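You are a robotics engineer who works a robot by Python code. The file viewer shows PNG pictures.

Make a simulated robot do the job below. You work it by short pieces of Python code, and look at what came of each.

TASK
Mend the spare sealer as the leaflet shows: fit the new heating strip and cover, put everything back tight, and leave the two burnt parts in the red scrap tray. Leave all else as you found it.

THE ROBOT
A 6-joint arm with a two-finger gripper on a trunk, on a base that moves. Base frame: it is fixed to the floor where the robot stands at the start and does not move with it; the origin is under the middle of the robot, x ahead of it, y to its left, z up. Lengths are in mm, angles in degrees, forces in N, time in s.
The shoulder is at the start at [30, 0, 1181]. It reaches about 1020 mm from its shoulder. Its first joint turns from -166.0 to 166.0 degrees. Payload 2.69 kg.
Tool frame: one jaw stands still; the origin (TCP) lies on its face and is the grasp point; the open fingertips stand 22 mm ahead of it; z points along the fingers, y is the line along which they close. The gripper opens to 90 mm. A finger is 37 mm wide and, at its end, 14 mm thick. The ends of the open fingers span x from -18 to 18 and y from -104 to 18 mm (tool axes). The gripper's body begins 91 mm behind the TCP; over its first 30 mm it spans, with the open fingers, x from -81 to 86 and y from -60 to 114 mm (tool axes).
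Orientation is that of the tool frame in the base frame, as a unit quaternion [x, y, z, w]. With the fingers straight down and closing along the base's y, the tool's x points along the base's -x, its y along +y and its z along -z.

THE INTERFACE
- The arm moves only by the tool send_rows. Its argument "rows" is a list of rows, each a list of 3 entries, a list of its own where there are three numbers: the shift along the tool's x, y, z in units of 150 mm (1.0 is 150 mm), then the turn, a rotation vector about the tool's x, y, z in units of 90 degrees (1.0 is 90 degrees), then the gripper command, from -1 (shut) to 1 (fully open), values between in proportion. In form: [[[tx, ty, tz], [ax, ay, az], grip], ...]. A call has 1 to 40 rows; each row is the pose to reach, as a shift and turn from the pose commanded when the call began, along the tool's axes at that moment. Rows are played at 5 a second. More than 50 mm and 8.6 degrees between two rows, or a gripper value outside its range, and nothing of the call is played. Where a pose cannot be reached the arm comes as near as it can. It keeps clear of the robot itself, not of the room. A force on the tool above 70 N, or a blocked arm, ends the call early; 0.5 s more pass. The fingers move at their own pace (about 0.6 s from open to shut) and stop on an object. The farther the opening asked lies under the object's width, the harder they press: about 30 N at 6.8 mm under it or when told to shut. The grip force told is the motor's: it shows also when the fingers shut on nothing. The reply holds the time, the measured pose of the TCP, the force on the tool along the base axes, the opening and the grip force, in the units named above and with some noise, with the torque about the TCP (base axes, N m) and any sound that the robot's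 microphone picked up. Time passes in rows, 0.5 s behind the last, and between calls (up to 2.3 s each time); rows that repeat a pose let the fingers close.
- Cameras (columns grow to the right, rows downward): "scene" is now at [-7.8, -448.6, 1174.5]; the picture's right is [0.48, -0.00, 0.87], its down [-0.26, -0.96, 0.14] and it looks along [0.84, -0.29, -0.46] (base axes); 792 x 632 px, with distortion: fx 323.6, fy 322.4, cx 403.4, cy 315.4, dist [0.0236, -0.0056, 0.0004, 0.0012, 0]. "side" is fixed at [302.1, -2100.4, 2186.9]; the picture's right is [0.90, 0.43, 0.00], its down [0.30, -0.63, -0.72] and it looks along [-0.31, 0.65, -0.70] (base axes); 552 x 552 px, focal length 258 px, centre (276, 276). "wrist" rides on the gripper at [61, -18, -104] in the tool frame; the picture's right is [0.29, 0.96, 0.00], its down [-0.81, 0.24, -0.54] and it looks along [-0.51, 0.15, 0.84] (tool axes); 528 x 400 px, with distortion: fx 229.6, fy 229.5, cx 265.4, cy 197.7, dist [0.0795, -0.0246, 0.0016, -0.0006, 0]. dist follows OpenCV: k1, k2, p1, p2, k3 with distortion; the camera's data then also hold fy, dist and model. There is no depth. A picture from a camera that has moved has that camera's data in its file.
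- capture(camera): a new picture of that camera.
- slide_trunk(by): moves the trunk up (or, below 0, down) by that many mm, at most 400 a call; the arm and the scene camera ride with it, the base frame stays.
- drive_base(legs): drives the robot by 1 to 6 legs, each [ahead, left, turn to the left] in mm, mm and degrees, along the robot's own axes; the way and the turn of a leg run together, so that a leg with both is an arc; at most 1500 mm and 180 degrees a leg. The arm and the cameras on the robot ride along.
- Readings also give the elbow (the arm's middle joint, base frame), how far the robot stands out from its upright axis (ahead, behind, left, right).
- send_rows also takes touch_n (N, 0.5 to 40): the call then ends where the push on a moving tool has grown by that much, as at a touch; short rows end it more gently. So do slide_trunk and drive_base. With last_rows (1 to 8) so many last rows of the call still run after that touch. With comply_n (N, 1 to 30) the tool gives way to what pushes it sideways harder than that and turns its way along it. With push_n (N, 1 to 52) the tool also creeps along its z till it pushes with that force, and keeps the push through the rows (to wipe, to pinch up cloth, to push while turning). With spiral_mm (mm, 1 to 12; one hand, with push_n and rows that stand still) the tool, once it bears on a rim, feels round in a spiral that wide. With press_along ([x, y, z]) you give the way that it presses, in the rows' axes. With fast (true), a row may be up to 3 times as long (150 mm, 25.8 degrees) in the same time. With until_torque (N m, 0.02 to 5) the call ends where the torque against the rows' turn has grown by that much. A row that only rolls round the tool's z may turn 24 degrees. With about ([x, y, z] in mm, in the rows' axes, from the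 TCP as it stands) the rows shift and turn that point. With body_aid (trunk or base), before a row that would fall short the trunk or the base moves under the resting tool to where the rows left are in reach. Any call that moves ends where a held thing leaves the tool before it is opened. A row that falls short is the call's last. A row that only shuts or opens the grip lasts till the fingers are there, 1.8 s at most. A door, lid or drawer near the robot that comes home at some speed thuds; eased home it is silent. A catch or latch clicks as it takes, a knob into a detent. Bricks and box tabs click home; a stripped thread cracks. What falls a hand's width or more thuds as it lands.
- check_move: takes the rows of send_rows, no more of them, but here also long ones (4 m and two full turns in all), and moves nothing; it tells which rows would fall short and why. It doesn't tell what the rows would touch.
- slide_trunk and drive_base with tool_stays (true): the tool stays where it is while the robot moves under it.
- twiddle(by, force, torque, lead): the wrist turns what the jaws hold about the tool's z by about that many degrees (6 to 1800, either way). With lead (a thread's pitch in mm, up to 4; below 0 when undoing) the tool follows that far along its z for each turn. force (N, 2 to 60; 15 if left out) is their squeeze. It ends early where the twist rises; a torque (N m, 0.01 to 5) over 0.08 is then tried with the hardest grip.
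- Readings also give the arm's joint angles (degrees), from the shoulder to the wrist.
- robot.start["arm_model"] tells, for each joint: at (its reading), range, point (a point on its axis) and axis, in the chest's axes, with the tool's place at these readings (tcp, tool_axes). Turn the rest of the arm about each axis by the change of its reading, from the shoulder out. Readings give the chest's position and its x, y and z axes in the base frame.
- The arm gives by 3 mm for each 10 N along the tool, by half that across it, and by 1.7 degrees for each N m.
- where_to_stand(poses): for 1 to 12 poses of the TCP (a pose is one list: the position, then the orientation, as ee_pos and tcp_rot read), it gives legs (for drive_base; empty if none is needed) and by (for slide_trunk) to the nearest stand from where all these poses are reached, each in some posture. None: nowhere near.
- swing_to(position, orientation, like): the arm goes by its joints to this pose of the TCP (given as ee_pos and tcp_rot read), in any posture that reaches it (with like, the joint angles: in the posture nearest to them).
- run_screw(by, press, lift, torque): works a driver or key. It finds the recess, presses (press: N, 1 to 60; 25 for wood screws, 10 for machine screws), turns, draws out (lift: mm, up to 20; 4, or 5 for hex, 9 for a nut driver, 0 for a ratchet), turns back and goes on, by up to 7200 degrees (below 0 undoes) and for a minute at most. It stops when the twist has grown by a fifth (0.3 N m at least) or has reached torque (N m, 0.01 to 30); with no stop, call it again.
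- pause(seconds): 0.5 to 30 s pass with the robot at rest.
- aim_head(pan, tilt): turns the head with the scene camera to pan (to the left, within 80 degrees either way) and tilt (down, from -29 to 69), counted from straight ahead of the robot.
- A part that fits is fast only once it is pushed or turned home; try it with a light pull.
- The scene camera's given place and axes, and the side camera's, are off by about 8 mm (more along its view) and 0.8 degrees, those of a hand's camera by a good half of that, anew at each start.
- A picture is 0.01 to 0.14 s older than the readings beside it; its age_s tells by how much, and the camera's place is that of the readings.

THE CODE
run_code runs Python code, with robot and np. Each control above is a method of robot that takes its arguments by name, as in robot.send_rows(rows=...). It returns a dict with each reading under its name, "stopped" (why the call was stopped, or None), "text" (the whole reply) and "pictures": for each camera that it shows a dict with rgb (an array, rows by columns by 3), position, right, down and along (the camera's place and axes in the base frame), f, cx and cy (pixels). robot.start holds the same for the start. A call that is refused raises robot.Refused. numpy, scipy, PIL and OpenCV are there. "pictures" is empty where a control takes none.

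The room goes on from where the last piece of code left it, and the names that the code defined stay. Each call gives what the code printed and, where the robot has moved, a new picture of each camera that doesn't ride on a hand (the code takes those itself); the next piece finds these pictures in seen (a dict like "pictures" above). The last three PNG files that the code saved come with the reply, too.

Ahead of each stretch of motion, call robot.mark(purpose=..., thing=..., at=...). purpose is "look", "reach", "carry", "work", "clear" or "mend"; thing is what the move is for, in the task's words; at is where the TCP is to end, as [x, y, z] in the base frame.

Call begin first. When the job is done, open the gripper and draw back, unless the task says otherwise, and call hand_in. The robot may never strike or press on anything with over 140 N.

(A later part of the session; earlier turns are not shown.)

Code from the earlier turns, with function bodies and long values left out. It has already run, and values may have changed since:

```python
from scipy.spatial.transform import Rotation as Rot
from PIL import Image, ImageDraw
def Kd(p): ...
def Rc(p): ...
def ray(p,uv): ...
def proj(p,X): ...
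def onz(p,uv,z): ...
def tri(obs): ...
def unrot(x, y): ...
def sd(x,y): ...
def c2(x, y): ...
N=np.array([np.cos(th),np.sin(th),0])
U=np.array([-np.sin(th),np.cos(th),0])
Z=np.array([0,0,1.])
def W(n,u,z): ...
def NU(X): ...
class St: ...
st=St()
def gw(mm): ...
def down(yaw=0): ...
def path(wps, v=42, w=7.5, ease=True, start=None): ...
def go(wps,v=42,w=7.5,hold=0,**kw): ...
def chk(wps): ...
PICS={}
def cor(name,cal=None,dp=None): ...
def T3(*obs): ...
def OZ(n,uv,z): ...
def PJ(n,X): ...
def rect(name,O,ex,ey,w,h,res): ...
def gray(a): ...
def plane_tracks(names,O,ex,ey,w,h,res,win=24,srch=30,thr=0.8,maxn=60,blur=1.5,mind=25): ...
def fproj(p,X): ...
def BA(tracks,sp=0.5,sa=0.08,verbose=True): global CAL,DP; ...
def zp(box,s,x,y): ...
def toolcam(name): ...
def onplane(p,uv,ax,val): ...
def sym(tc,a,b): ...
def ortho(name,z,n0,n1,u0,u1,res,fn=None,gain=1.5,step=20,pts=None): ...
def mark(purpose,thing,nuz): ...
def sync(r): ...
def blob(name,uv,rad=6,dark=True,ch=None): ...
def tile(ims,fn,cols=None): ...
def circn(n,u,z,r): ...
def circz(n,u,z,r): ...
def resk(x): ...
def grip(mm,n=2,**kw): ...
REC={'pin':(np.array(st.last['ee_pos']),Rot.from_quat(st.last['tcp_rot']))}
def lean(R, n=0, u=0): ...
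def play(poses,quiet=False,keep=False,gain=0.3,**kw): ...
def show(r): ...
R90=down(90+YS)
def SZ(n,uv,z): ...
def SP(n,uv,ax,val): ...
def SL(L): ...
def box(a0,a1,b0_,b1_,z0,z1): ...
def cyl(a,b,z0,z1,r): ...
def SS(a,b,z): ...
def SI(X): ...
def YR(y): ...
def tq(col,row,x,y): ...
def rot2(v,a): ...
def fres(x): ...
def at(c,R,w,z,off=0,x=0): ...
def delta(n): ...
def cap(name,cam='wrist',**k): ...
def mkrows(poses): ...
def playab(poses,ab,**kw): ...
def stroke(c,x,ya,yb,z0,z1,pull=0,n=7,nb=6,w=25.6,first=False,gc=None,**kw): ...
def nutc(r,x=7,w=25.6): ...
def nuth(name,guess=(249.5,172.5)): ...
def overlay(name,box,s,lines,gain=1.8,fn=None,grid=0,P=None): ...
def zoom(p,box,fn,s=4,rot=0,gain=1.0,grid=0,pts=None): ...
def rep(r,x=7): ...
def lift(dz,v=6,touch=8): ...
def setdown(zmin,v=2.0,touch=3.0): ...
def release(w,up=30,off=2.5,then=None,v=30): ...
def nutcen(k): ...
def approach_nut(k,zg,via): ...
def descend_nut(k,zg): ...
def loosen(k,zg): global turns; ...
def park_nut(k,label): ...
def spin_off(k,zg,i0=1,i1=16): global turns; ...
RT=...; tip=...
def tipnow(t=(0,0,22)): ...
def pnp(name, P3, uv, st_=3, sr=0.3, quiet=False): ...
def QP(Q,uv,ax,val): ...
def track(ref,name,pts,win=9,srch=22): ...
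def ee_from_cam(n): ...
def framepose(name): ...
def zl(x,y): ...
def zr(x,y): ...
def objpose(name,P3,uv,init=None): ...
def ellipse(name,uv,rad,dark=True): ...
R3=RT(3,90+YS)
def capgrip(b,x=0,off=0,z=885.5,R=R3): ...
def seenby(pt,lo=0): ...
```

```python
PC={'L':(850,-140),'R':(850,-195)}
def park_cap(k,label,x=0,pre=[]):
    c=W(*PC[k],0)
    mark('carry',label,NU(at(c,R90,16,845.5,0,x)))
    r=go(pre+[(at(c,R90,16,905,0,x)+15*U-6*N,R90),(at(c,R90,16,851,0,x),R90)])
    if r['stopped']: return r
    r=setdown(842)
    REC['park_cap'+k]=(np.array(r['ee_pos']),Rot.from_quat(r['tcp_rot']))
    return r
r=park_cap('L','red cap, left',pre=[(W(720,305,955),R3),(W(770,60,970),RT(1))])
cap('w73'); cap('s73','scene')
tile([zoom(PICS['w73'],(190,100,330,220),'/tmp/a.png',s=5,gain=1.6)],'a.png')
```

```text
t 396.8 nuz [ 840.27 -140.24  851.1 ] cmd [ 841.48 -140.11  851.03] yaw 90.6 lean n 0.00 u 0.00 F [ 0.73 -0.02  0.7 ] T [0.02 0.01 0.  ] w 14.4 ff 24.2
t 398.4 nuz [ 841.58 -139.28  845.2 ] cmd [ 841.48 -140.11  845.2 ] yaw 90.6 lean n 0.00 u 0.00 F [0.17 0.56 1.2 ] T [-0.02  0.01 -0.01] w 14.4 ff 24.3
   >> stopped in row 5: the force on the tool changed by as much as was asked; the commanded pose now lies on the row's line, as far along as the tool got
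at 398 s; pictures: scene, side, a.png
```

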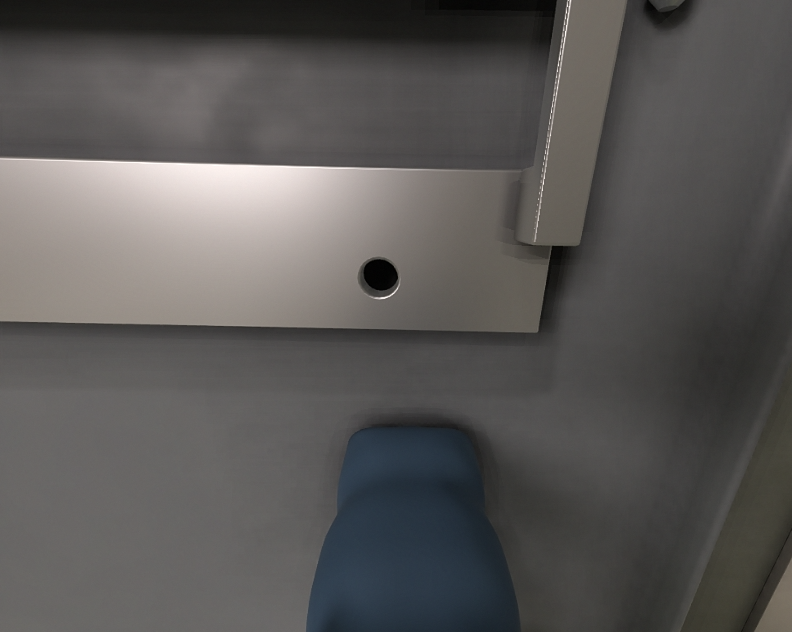

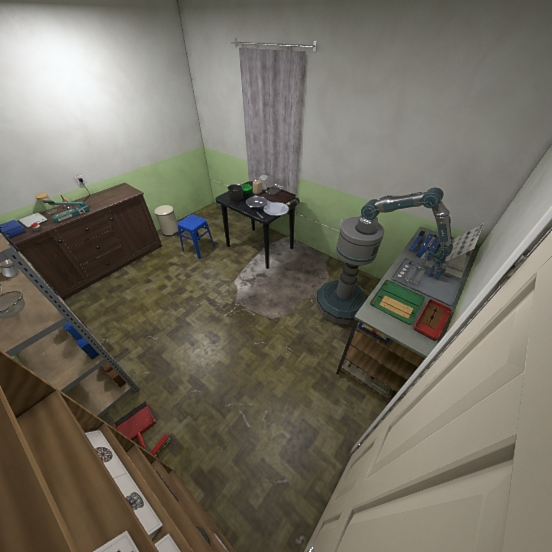

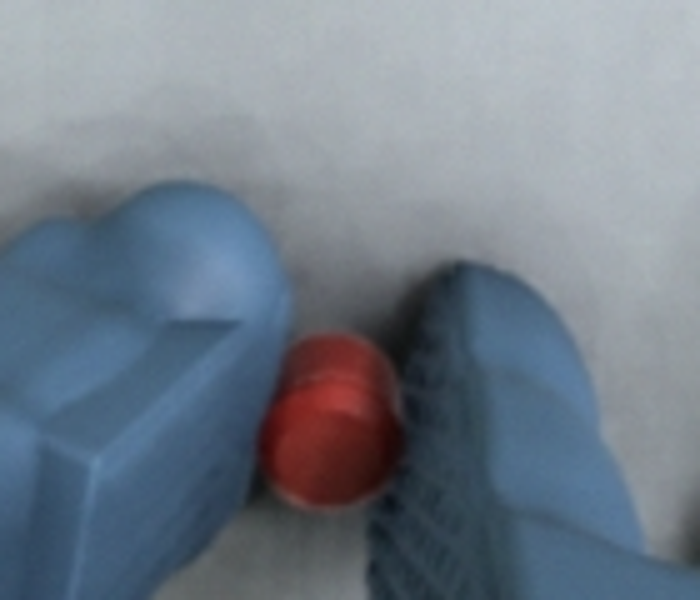

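```python
mark('clear','red cap, left',(840,-140,885))
r=release(24,up=34,off=2.5)
cap('w74'); cap('s74','scene')
mark('reach','red cap, right',NU(capgrip(-115,7)))
r=go([(W(805,-70,950),RT(1)),(W(730,70,972),R3),(capgrip(-115,7,off=2.6,z=938),R3)])
cap('w75'); cap('s75','scene')
tile([zoom(PICS['w74'],(190,100,330,220),'/tmp/a.png',s=5,gain=1.6),overlay('w75',(190,80,330,200),5,cyl(0,-115,888,903,8)+box(-8,8,-125,-105,880.5,888),gain=1.6)],'a.png')
```

```text
t 399.9 nuz [ 840.35 -140.53  877.9 ] cmd [ 839.39 -140.25  878.81] yaw 90.6 lean n 0.00 u 0.00 F [0.26 0.58 0.4 ] T [0.   0.   0.01] w 23.4 ff 0.0
t 402.9 nuz [714.96 106.55 959.  ] cmd [714.22 105.26 959.68] yaw 90.6 lean n -2.59 u -0.18 F [ 0.94  0.35 -0.4 ] T [-0.01  0.03 -0.04] w 23.4 ff 0.1
at 403 s; pictures: scene, side, a.png
```

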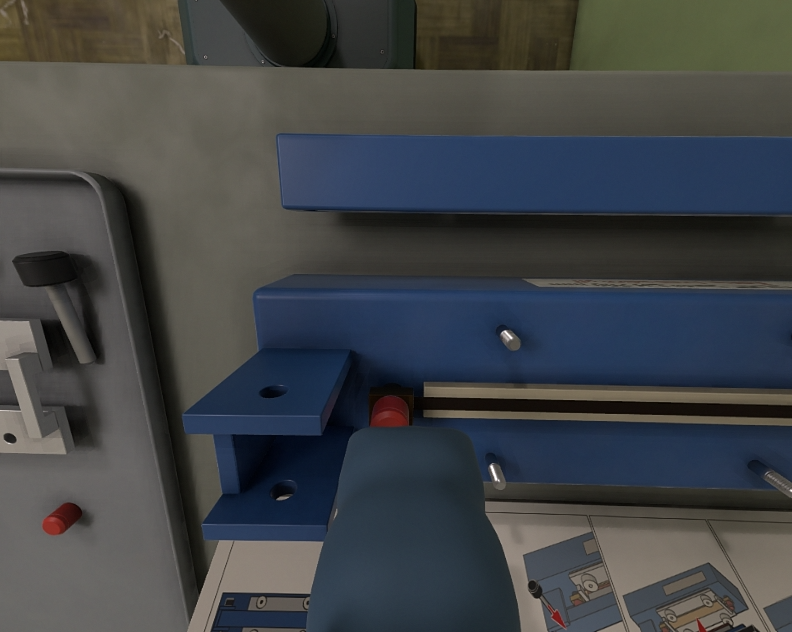

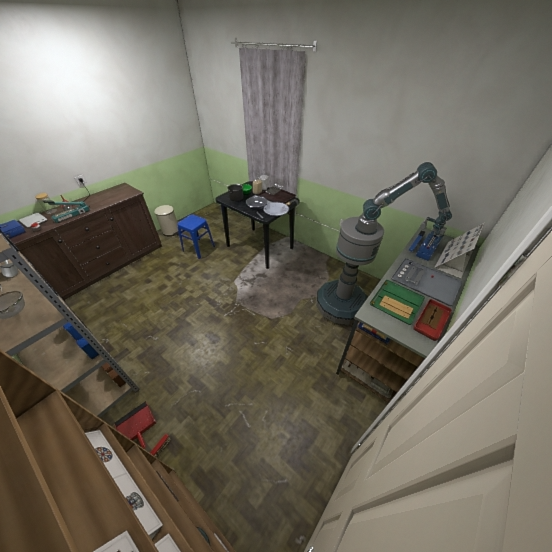

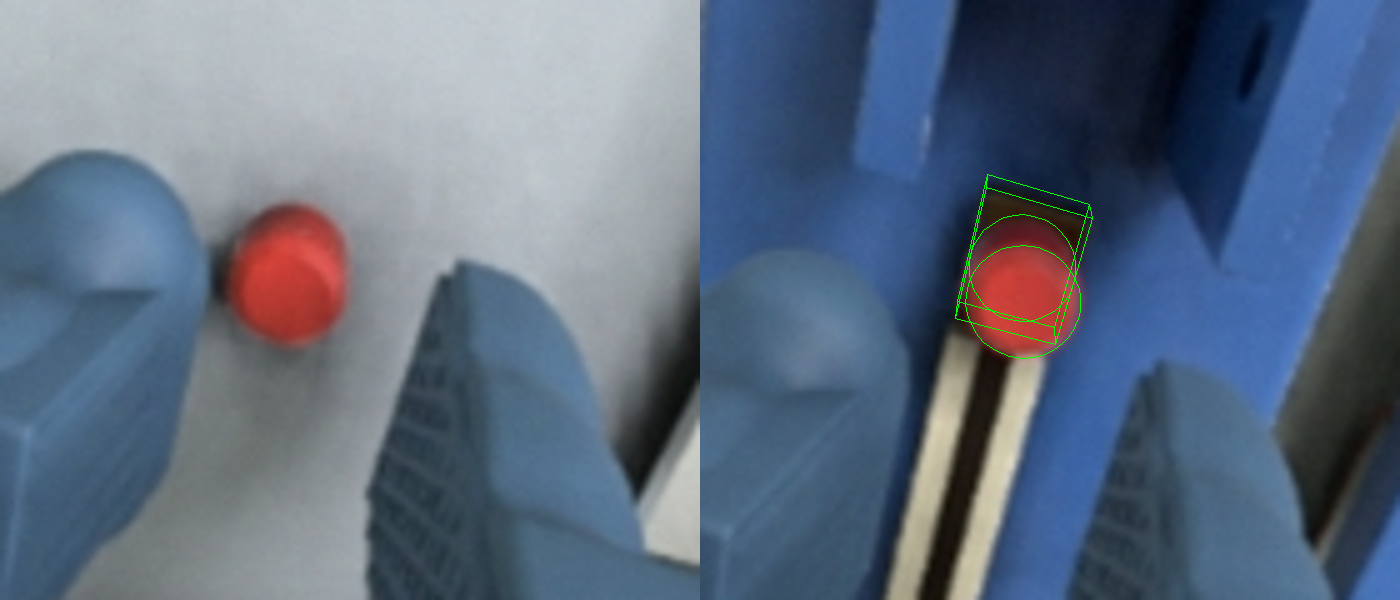

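```python
zc=886.2
r=go([(capgrip(-115,7,off=2.6,z=900),R3,gw(24)),(capgrip(-115,7,off=2.2,z=zc),R3,gw(24))],v=16,touch_n=6)
print(tipnow((7,0,22)))
if not r['stopped']:
    g=capgrip(-115,7,z=zc)
    r=play([(capgrip(-115,7,off=0.2,z=zc),R3,gw(24)),(g,R3,gw(6)),(g,R3,gw(6))],keep=True)
    print(tipnow((7,0,22)))
    cap('w76')
    if 13<r['grip_width']<16.5 and np.linalg.norm(r['force'])<8:
        REC['capR']=(np.array(st.last['ee_pos']),Rot.from_quat(st.last['tcp_rot']))
        mark('work','red cap, right',NU(st.p+Z*20))
        r=lift(20,v=4.5,touch=18); print(tipnow((7,0,22)))
cap('w77'); cap('s77','scene')
tile([zoom(PICS[n],(190,100,330,220),'/tmp/a.png',s=5,gain=1.6) for n in('w76','w77')],'a.png')
```

```text
t 405.4 nuz [714.1  104.68 908.2 ] cmd [714.25 104.7  908.18] yaw 90.7 lean n -2.96 u 0.10 F [0.24 0.27 0.2 ] T [ 0.01 -0.01  0.02] w 23.4 ff 0.1
[ -11.2  -114.98  886.21]
t 406.5 nuz [716.99 104.7  908.5 ] cmd [716.51 104.73 908.17] yaw 90.7 lean n -3.12 u 0.08 F [ 1.94 -0.33 -0.8 ] T [0.04 0.09 0.02] w 14.4 ff 28.0
[  -8.37 -114.99  886.52]
t 408.1 nuz [716.65 104.82 928.5 ] cmd [716.51 104.73 928.17] yaw 90.8 lean n -2.86 u 0.03 F [-0.51  0.38 -0.5 ] T [0.05 0.   0.04] w 14.4 ff 27.8
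   >> heard: pop
[  -8.6  -114.89  906.52]
at 408 s; pictures: scene, side, a.png
```

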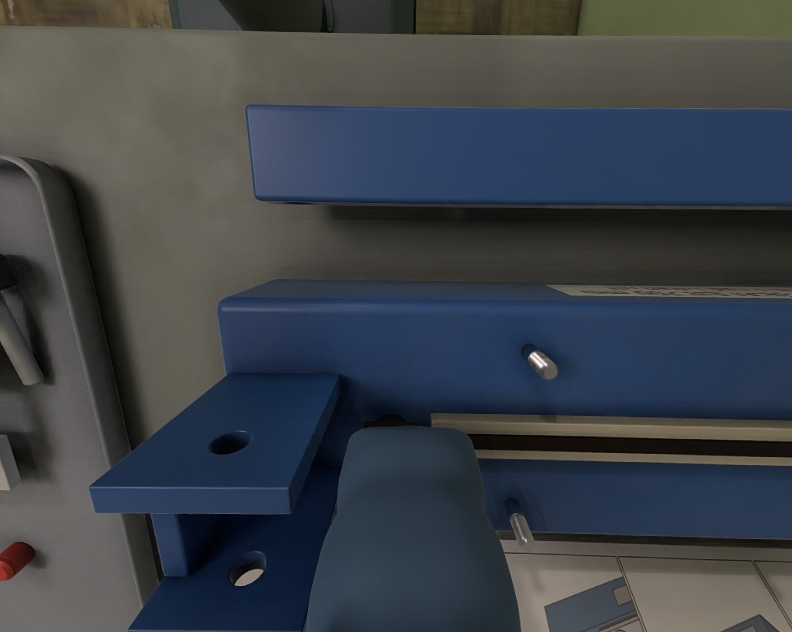

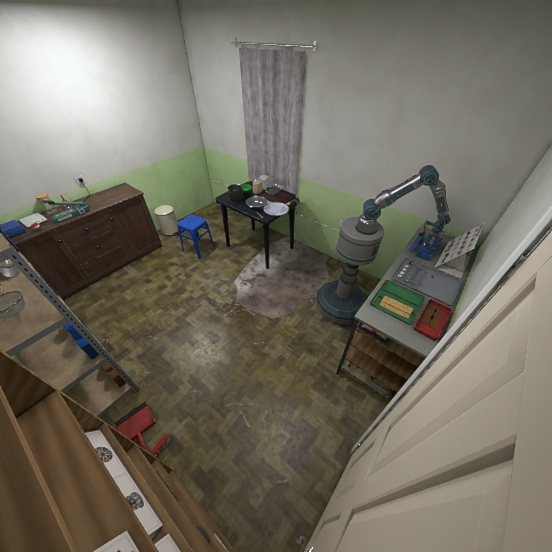

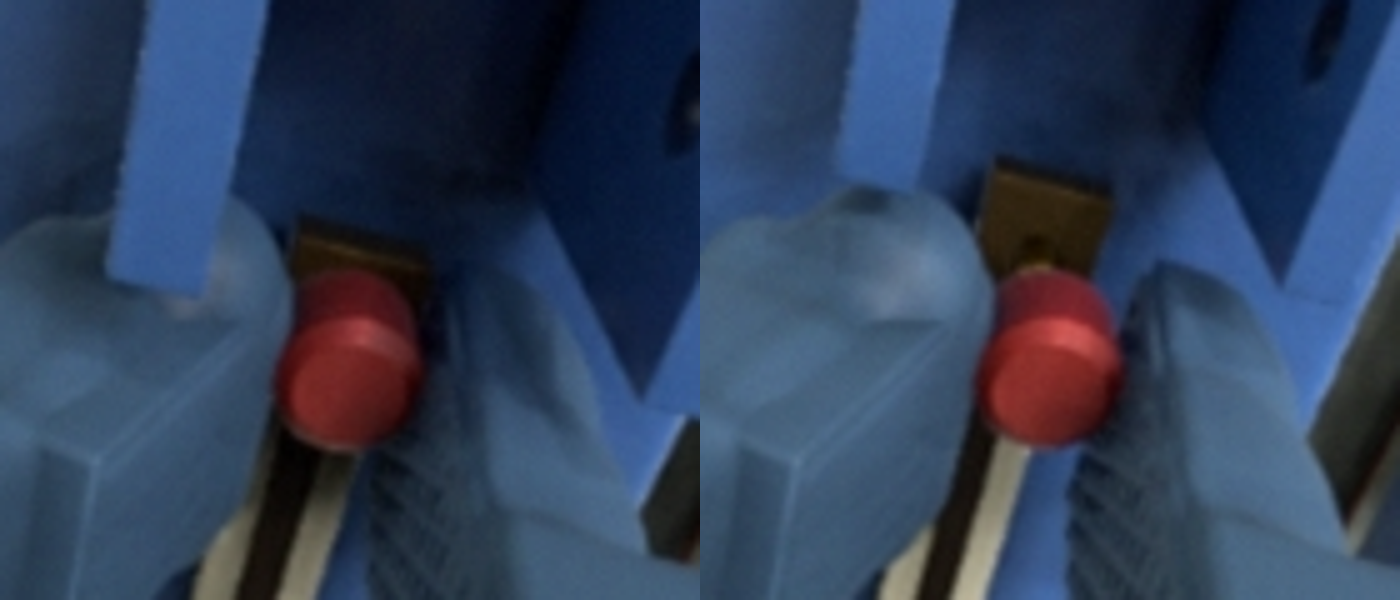

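```python
r=park_cap('R','red cap, right',x=7,pre=[(W(717,106,964),R3),(W(755,30,972),RT(1))])
cap('w78')
if r['stopped'] and r['ee_pos'][2]<848:
    mark('clear','red cap, right',(840,-188,880))
    r=release(24,up=34,off=2.5)
cap('w79'); cap('s79','scene')
tile([zoom(PICS[n],(190,80,330,200),'/tmp/a.png',s=5,gain=1.3) for n in('w78','w79')],'a.png')
```

```text
t 411.7 nuz [ 842.82 -189.14  849.5 ] cmd [ 842.21 -188.38  850.55] yaw 90.4 lean n 0.00 u 0.00 F [ 0.87 -0.19  0.3 ] T [0.01 0.02 0.02] w 14.4 ff 27.6
t 413.4 nuz [ 841.82 -188.06  846.6 ] cmd [ 842.21 -188.38  846.6 ] yaw 90.4 lean n 0.00 u 0.00 F [0.04 1.04 0.7 ] T [-0.01  0.04 -0.01] w 14.4 ff 27.4
   >> stopped in row 6: the force on the tool changed by as much as was asked; the commanded pose now lies on the row's line, as far along as the tool got
t 415.1 nuz [ 839.05 -188.56  881.5 ] cmd [ 839.52 -188.44  880.87] yaw 90.4 lean n 0.00 u 0.00 F [ 0.61  0.05 -0.6 ] T [0.01 0.03 0.  ] w 23.7 ff 0.0
at 415 s; pictures: scene, side, a.png
```

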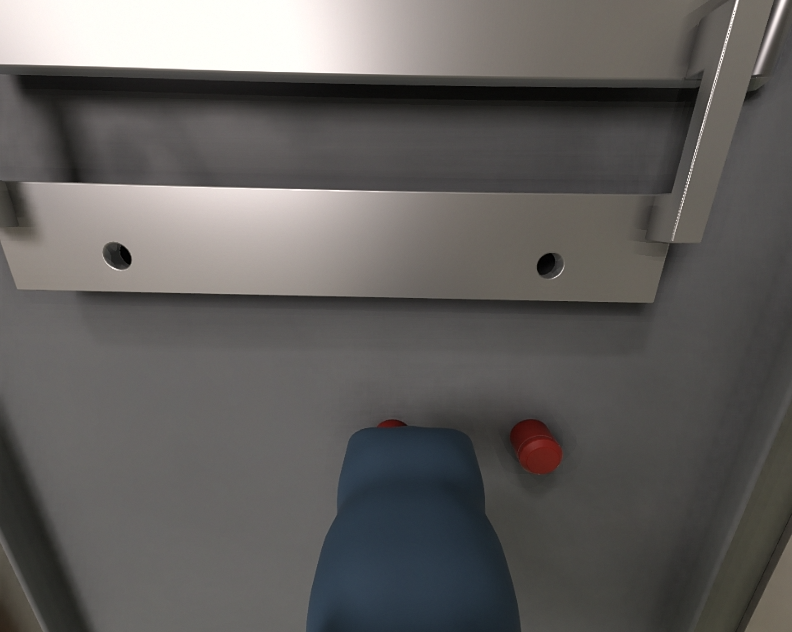

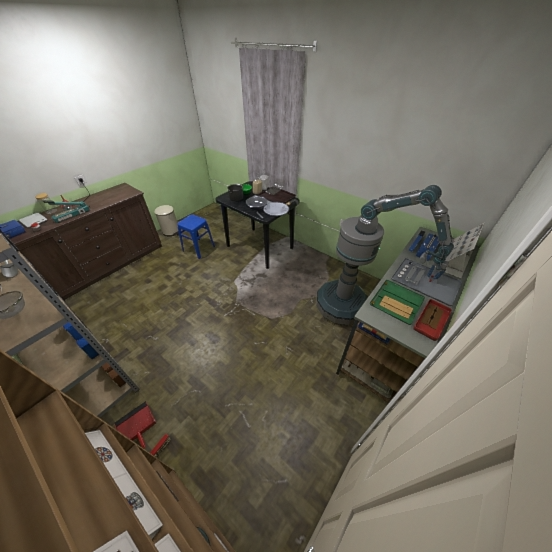

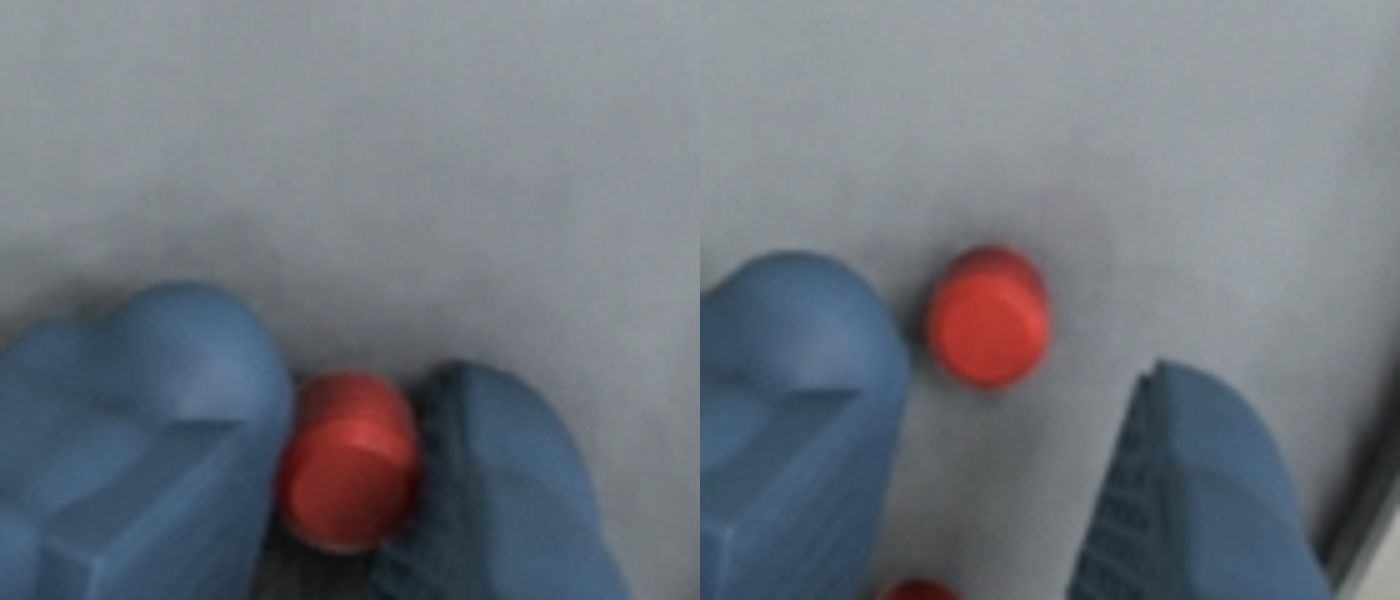

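```python
print(seenby((613,-439,842),0)); print(seenby((615,-668,842),0)); print(seenby((960,-550,830),50))
```

```text
[('w1', (295, 109), 353), ('s3', (250, 412), 539)]
[('w1', (119, 54), 386)]
[('w66', (255, 93), 169), ('s66', (323, 429), 164), ('s67', (313, 499), 126), ('w68', (257, 100), 182), ('s68', (343, 409), 171)]
at 415 s; pictures: none, as the robot has not moved
```

```python
Image.fromarray(np.clip(PICS['s68']['rgb']*1.5,0,255).astype(np.uint8)).resize((1584,1264),Image.BICUBIC).save('a.png')
Image.fromarray(np.clip(PICS['w1']['rgb']*1.2,0,255).astype(np.uint8)).resize((1584,1200),Image.BICUBIC).save('b.png')
print([ (k,PJ(k,[(613,-439,842),(615,-668,842)]).round()) for k in ['s65','s66','s67','s68','s69','w65','w66','w68','w69','s61','w61']])
```

```text
[('s65', array([[ 2244.,   521.],
       [14258.,  1488.]])), ('s66', array([[-26488.,  95292.],
       [ 64994., 120087.]])), ('s67', array([[ 1.53e+08, -4.83e+08],
       [-9.53e+08, -1.84e+09]])), ('s68', array([[-2543., 10219.],
       [ 6831., 13086.]])), ('s69', array([[ 2566.,   531.],
       [12262.,  1241.]])), ('w65', array([[  6203., -12091.],
       [   632.,   -622.]])), ('w66', array([[542., 294.],
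       [499., 146.]])), ('w68', array([[522., 282.],
       [641., 107.]])), ('w69', array([[ 2903., -5676.],
       [  516.,  -394.]])), ('s61', array([[-182.,  193.],
       [   1.,  275.]])), ('w61', array([[    -43.,     666.],
       [ 332387., -658076.]]))]
at 415 s; pictures: a.png, b.png
```

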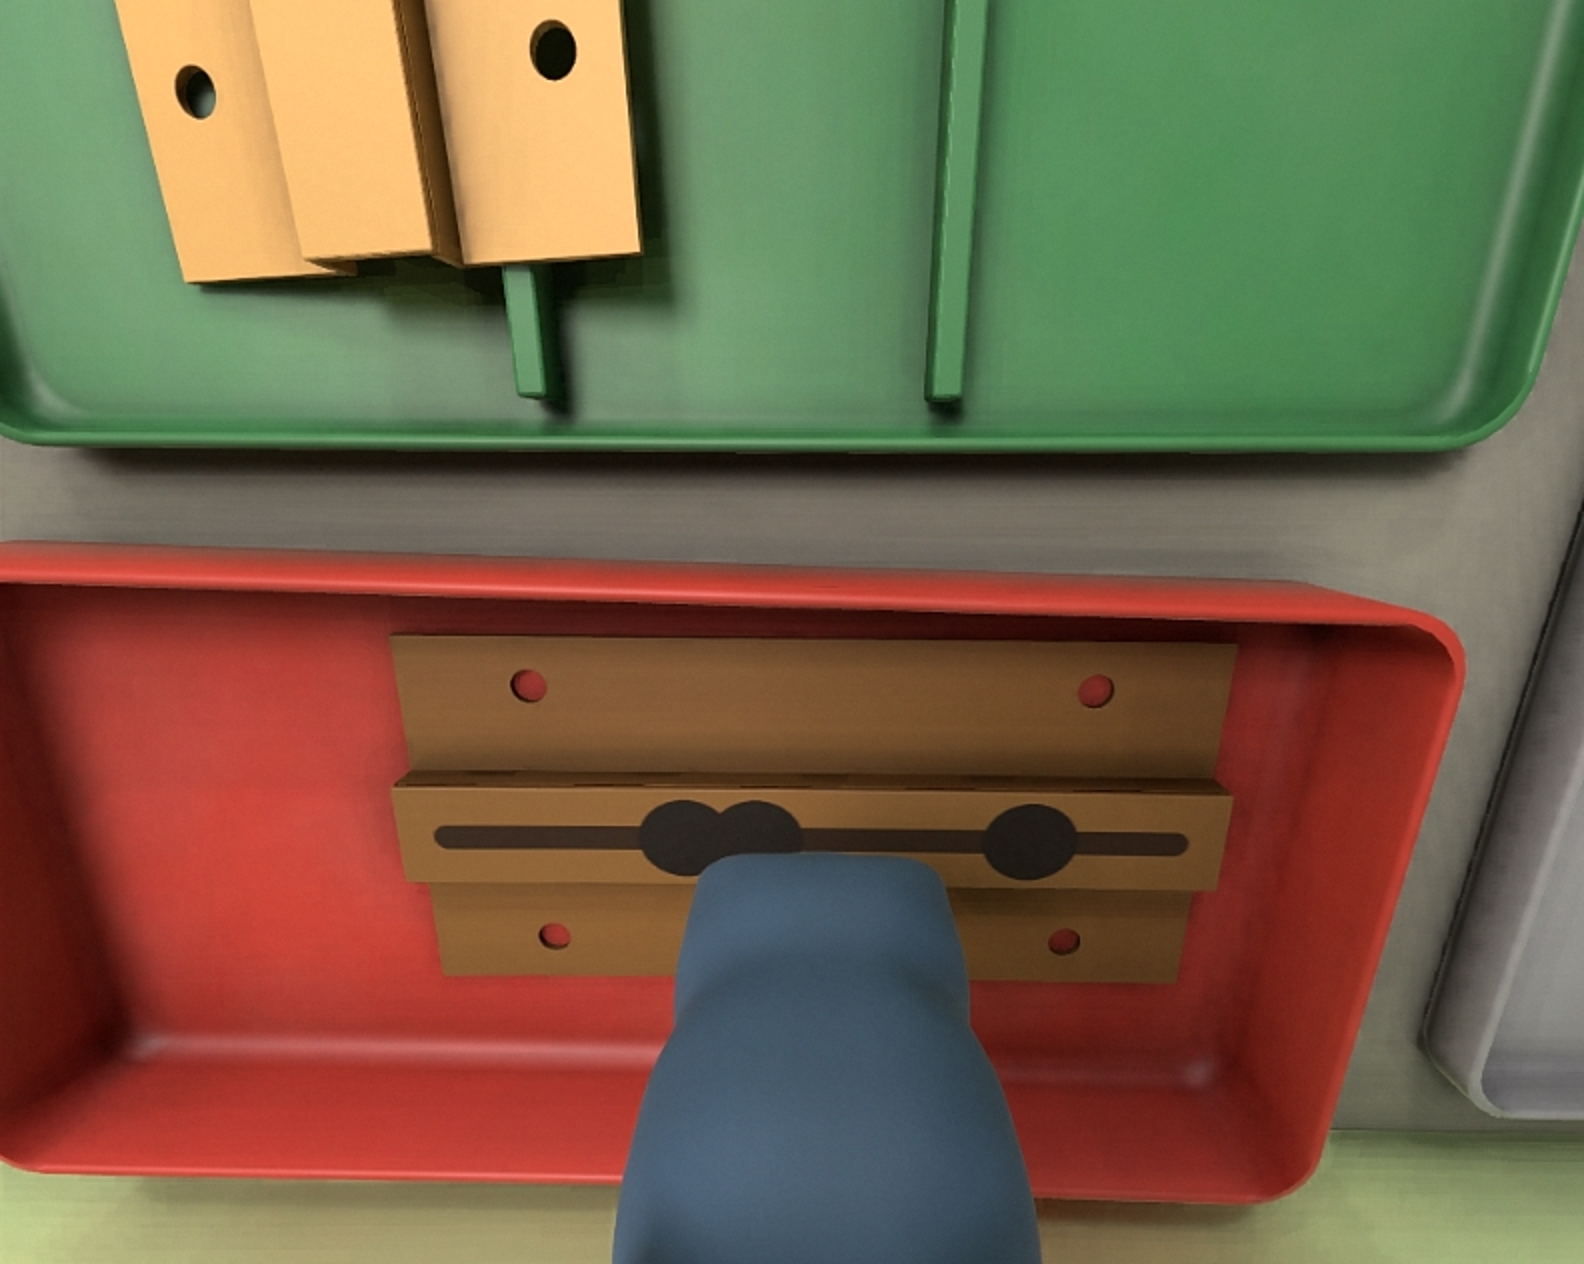

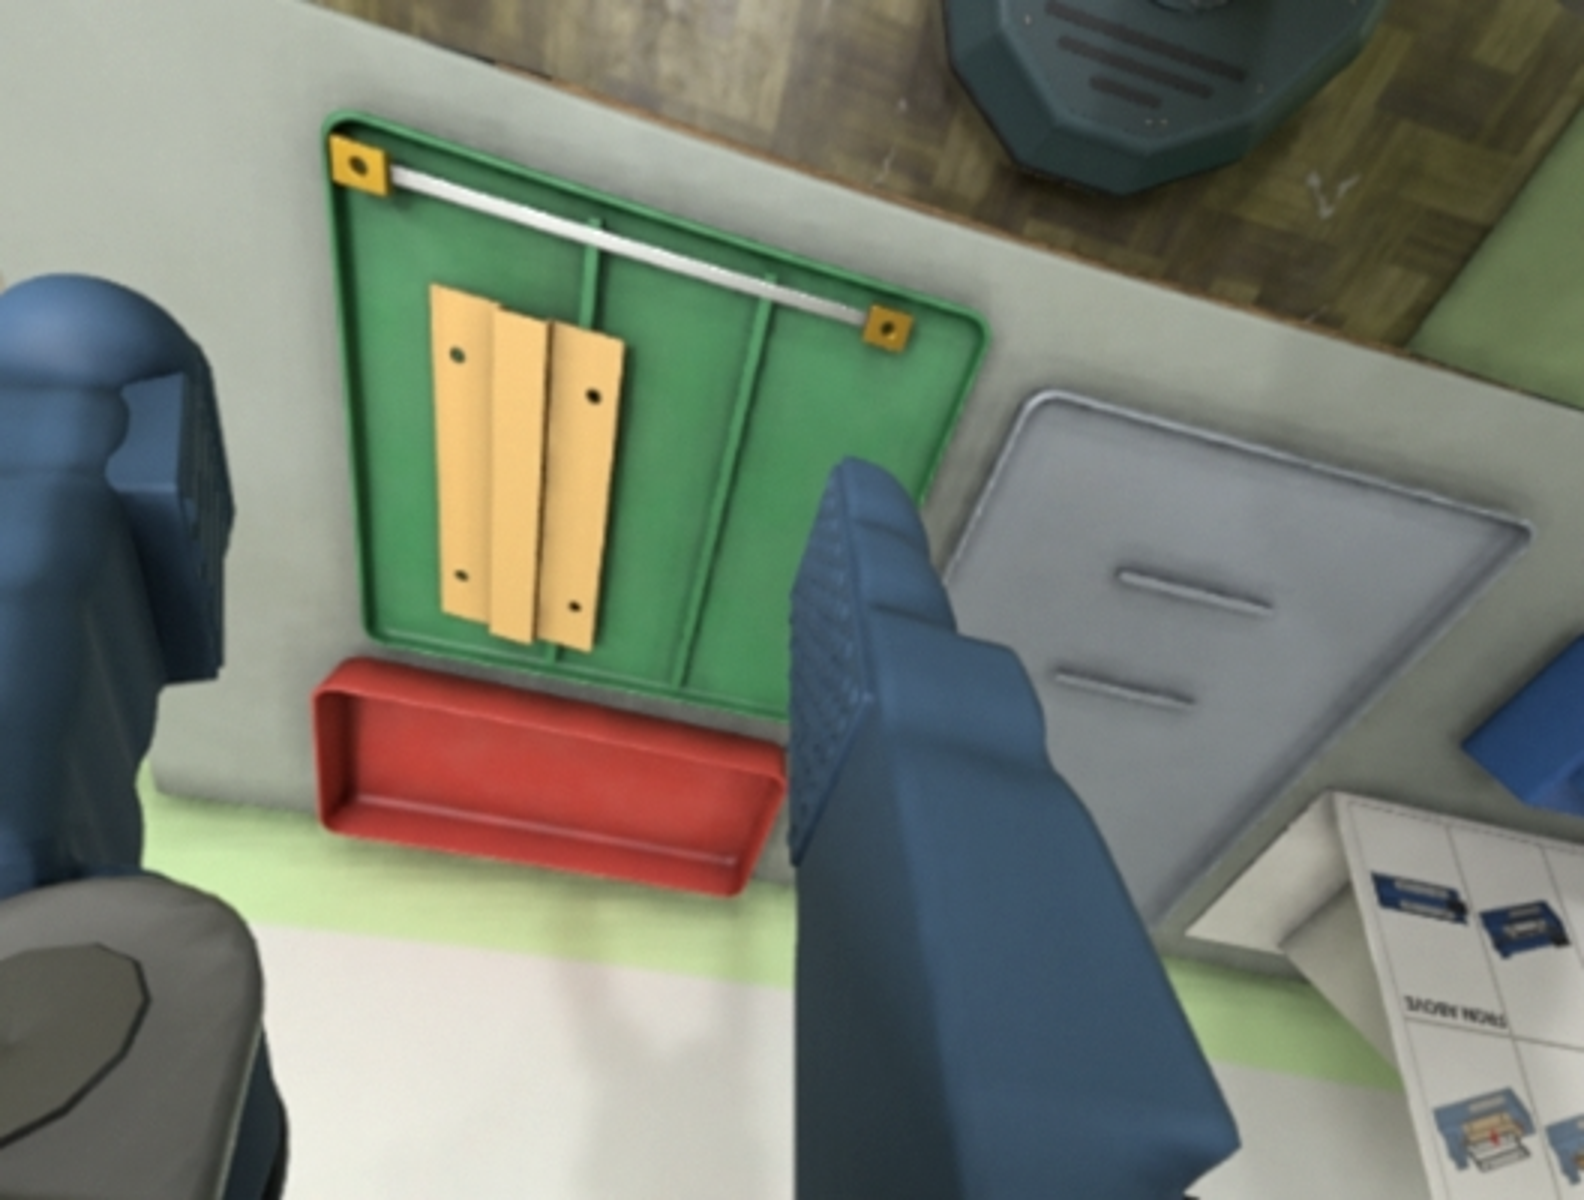

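```python
R9=RT(9,90.0)
def blkgrip(off=0,z=876.8,x=0,R=R9): return tip(SS(-8-(888-z)*np.tan(np.radians(9))-off,115,z),R,(x,0,22))
mark('reach','burnt heating strip',NU(blkgrip()))
r=go([(W(805,-70,950),RT(2)),(W(745,60,972),RT(4)),(W(716,215,962),RT(7))])
cap('w80'); cap('s80','scene')
r=go([(W(715,300,948),R9),(blkgrip(2.6,912),R9)])
cap('w81'); cap('s81','scene')
B=box(-8,8,105,125,880.5,888)+box(-8,8,-125,-105,880.5,888)+cyl(0,115,888,899,2.5)+cyl(0,-115,888,899,2.5)
overlay('s80',(60,330,760,480),2,B,gain=1.8,fn='a.png')
overlay('w81',(190,80,330,200),7,B,gain=1.8,fn='b.png')
```

```text
t 418.6 nuz [716.3  217.16 960.3 ] cmd [716.09 215.65 961.49] yaw 90.1 lean n -6.95 u 0.02 F [ 0.56 -0.17  0.4 ] T [-0.01  0.03  0.05] w 23.7 ff 0.2
t 419.9 nuz [720.14 330.89 934.2 ] cmd [719.65 328.68 933.87] yaw 90.1 lean n -9.06 u -0.09 F [0.27 0.17 0.8 ] T [-0.01 -0.01 -0.01] w 23.7 ff 0.1
at 420 s; pictures: scene, side, a.png, b.png
```

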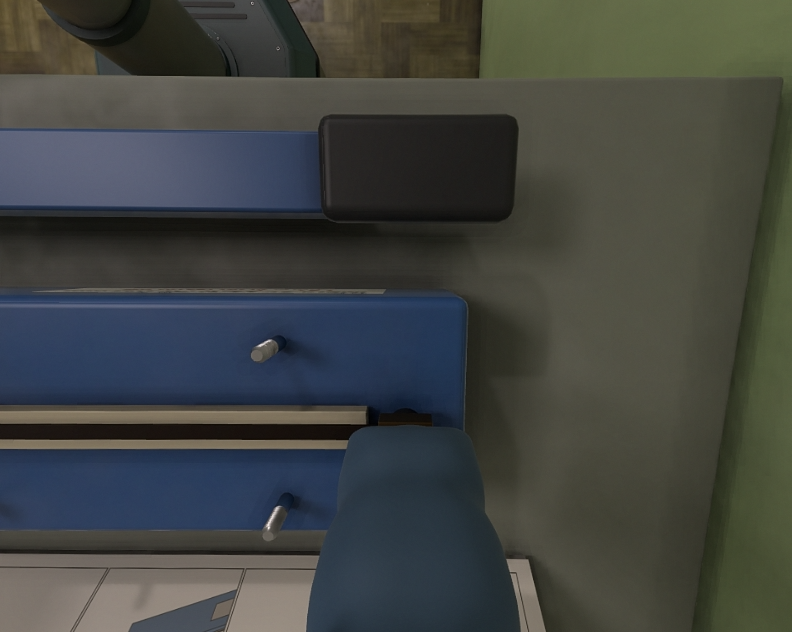

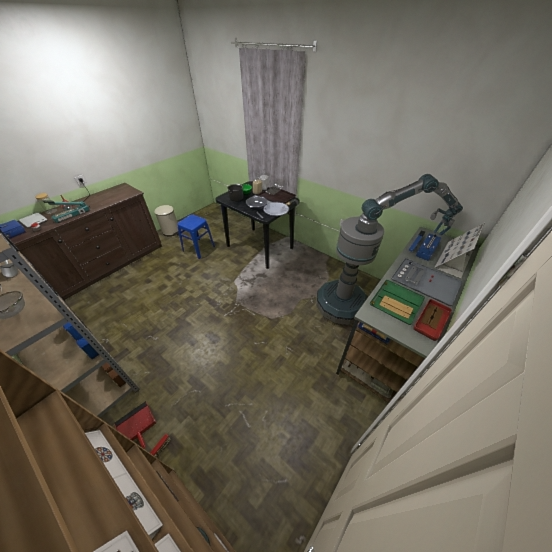

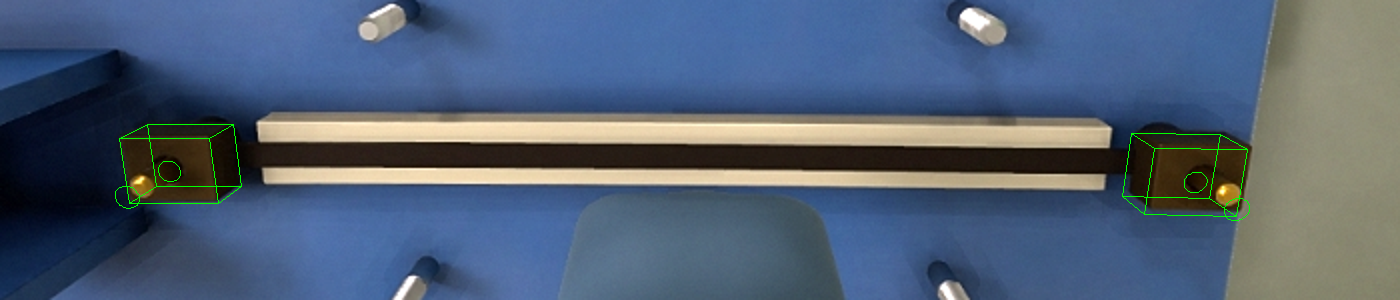

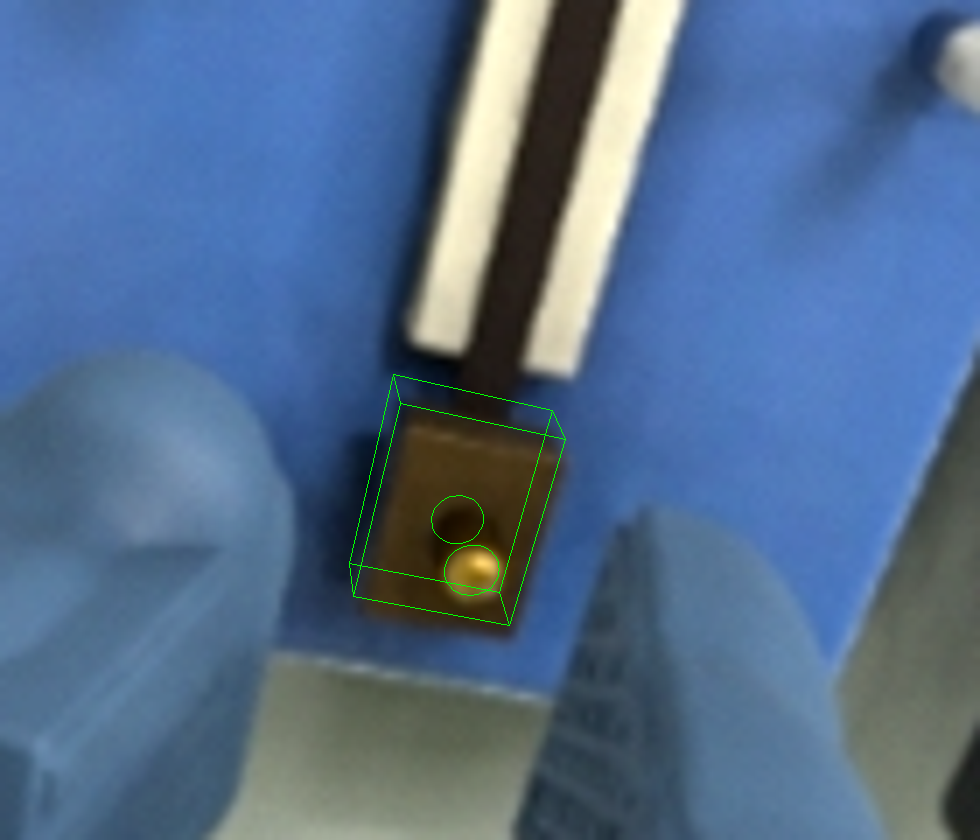

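```python
def gam(name,box,s,g=0.55,grid=0,lines=None):
    p=dict(PICS[name]); p['rgb']=(255*(PICS[name]['rgb']/255.)**g).astype(np.uint8)
    im=zoom(p,box,'/tmp/t.png',s=s,gain=1.0,grid=grid)
    if lines:
        d=ImageDraw.Draw(im)
        for L in lines:
            q=[((x-box[0]+.5)*s,(y-box[1]+.5)*s) for x,y in PJ(name,L)]; d.line(q,fill=(0,255,0))
    return im
tile([gam('s80',(110,380,200,440),8,0.45,10),gam('s80',(605,380,695,440),8,0.45,10),gam('w80',(200,0,330,60),5,0.5,10),gam('w81',(230,125,290,185),9,0.5,10)],'a.png',cols=2)
print(PJ('w80',SL([(0,-115,888)])))
```

```text
[[304.   -93.14]]
at 420 s; pictures: a.png
```

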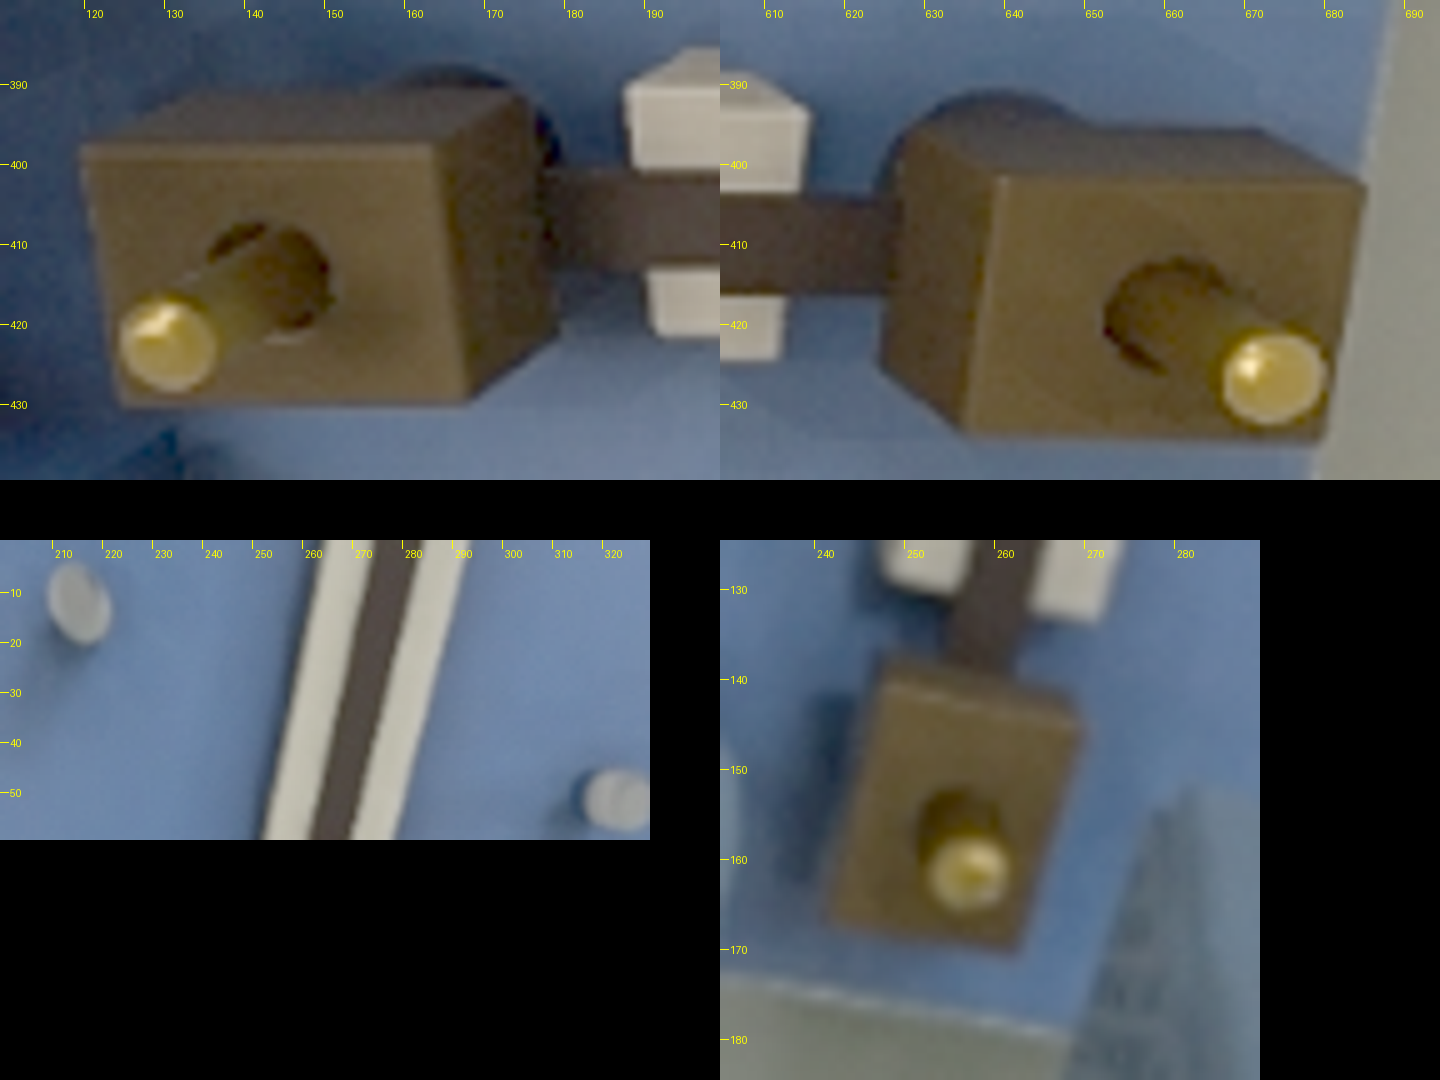

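```python
for z in (888,):
    print([SZ('s80',uv,z).round(1) for uv in [(119.3,397.5),(163.7,397.3),(168,430),(124,430),(639,401.3),(685.3,402.3),(679.7,434.6),(635.2,434),(142.8,414.7),(660.3,418.8)]])
for z in (879,880,881):
    print(z,[SZ('s80',uv,z).round(1) for uv in [(134.5,390.8),(175,390.6),(179.3,421.5),(627.5,394),(672.5,395.6),(624.3,425)]])
for z in (894,895,896,897):
    print(z,[SZ('s80',uv,z).round(1) for uv in [(130.4,422.3),(673.7,426.6)]],SZ('w81',(257,161.5),z).round(1))
for th in (9,5,2):
    chk([(tip(W(949,-445,826),RT(th)),RT(th))])
```

```text
[array([  -8.5, -124.9,  888. ]), array([  -8.7, -105.2,  888. ]), array([   7.3, -105.3,  888. ]), array([   7.3, -125.1,  888. ]), array([ -9.1, 105.8, 888. ]), array([ -9. , 125.7, 888. ]), array([  6.5, 125.7, 888. ]), array([  6.7, 106.3, 888. ]), array([  -0.2, -115.6,  888. ]), array([ -0.9, 116.2, 888. ])]
879 [array([  -7.7, -125.7,  879. ]), array([  -7.9, -106.6,  879. ]), array([   8.1, -106.4,  879. ]), array([ -8.5, 106.9, 879. ]), array([ -8. , 127.5, 879. ]), array([  7.3, 107.4, 879. ])]
880 [array([  -8.1, -124.8,  880. ]), array([  -8.3, -105.9,  880. ]), array([   7.5, -105.7,  880. ]), array([ -8.9, 106.2, 880. ]), array([ -8.5, 126.6, 880. ]), array([  6.8, 106.7, 880. ])]
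881 [array([  -8.6, -123.9,  881. ]), array([  -8.8, -105.1,  881. ]), array([   6.9, -104.9,  881. ]), array([ -9.3, 105.5, 881. ]), array([ -8.9, 125.8, 881. ]), array([  6.2, 106. , 881. ])]
894 [array([   0.1, -116.2,  894. ]), array([ -0.6, 117.2, 894. ])] [ -1.4 117.5 894. ]
895 [array([  -0.4, -115.3,  895. ]), array([ -1.2, 116.3, 895. ])] [ -1.1 117.1 895. ]
896 [array([  -1. , -114.4,  896. ]), array([ -1.7, 115.4, 896. ])] [ -0.9 116.7 896. ]
897 [array([  -1.5, -113.4,  897. ]), array([ -2.3, 114.6, 897. ])] [ -0.6 116.2 897. ]
every row is in reach
every row is in reach
every row is in reach
at 420 s; pictures: scene, side
```

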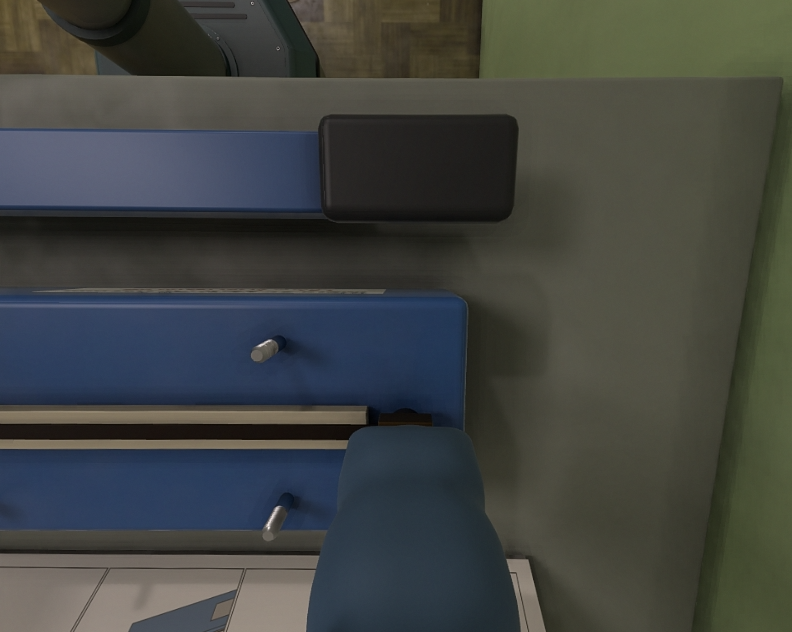

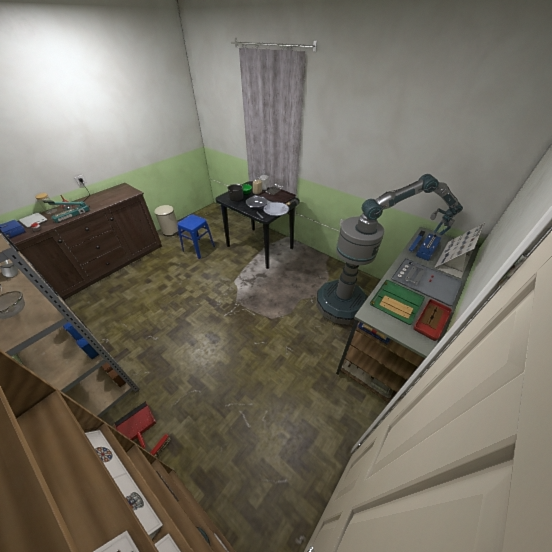

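```python
r=go([(blkgrip(2.8,890),R9,gw(24)),(blkgrip(2.4,877.2),R9,gw(24))],v=12,touch_n=5)
print(tipnow())
if not r['stopped']:
    g=blkgrip(0.0,877.2)
    r=play([(blkgrip(0.3,877.2),R9,gw(24)),(g,R9,gw(8)),(g,R9,gw(8)),(g,R9,gw(8))],keep=True)
    print(tipnow())
cap('w82'); cap('s82','scene')
tile([gam('w82',(190,60,330,220),5,0.7),gam('s82',(200,380,500,540),3,0.6)],'a.png')
```

```text
t 421.6 nuz [713.59 327.04 896.4 ] cmd [713.97 327.51 898.17] yaw 90.1 lean n -8.83 u 0.02 F [0.14 0.24 2.7 ] T [-0.04 -0.    0.04] w 23.7 ff 0.1
[-12.59 114.36 874.66]
t 422.7 nuz [716.45 327.56 897.  ] cmd [716.53 327.72 898.93] yaw 90.7 lean n -8.90 u -0.12 F [ 0.51 -0.8   0.2 ] T [ 0.02 -0.04  0.  ] w 15.2 ff 24.0
   >> mean force: [0.34, -0.11, 0.06]
[ -9.76 114.82 875.27]
at 423 s; pictures: scene, side, a.png
```

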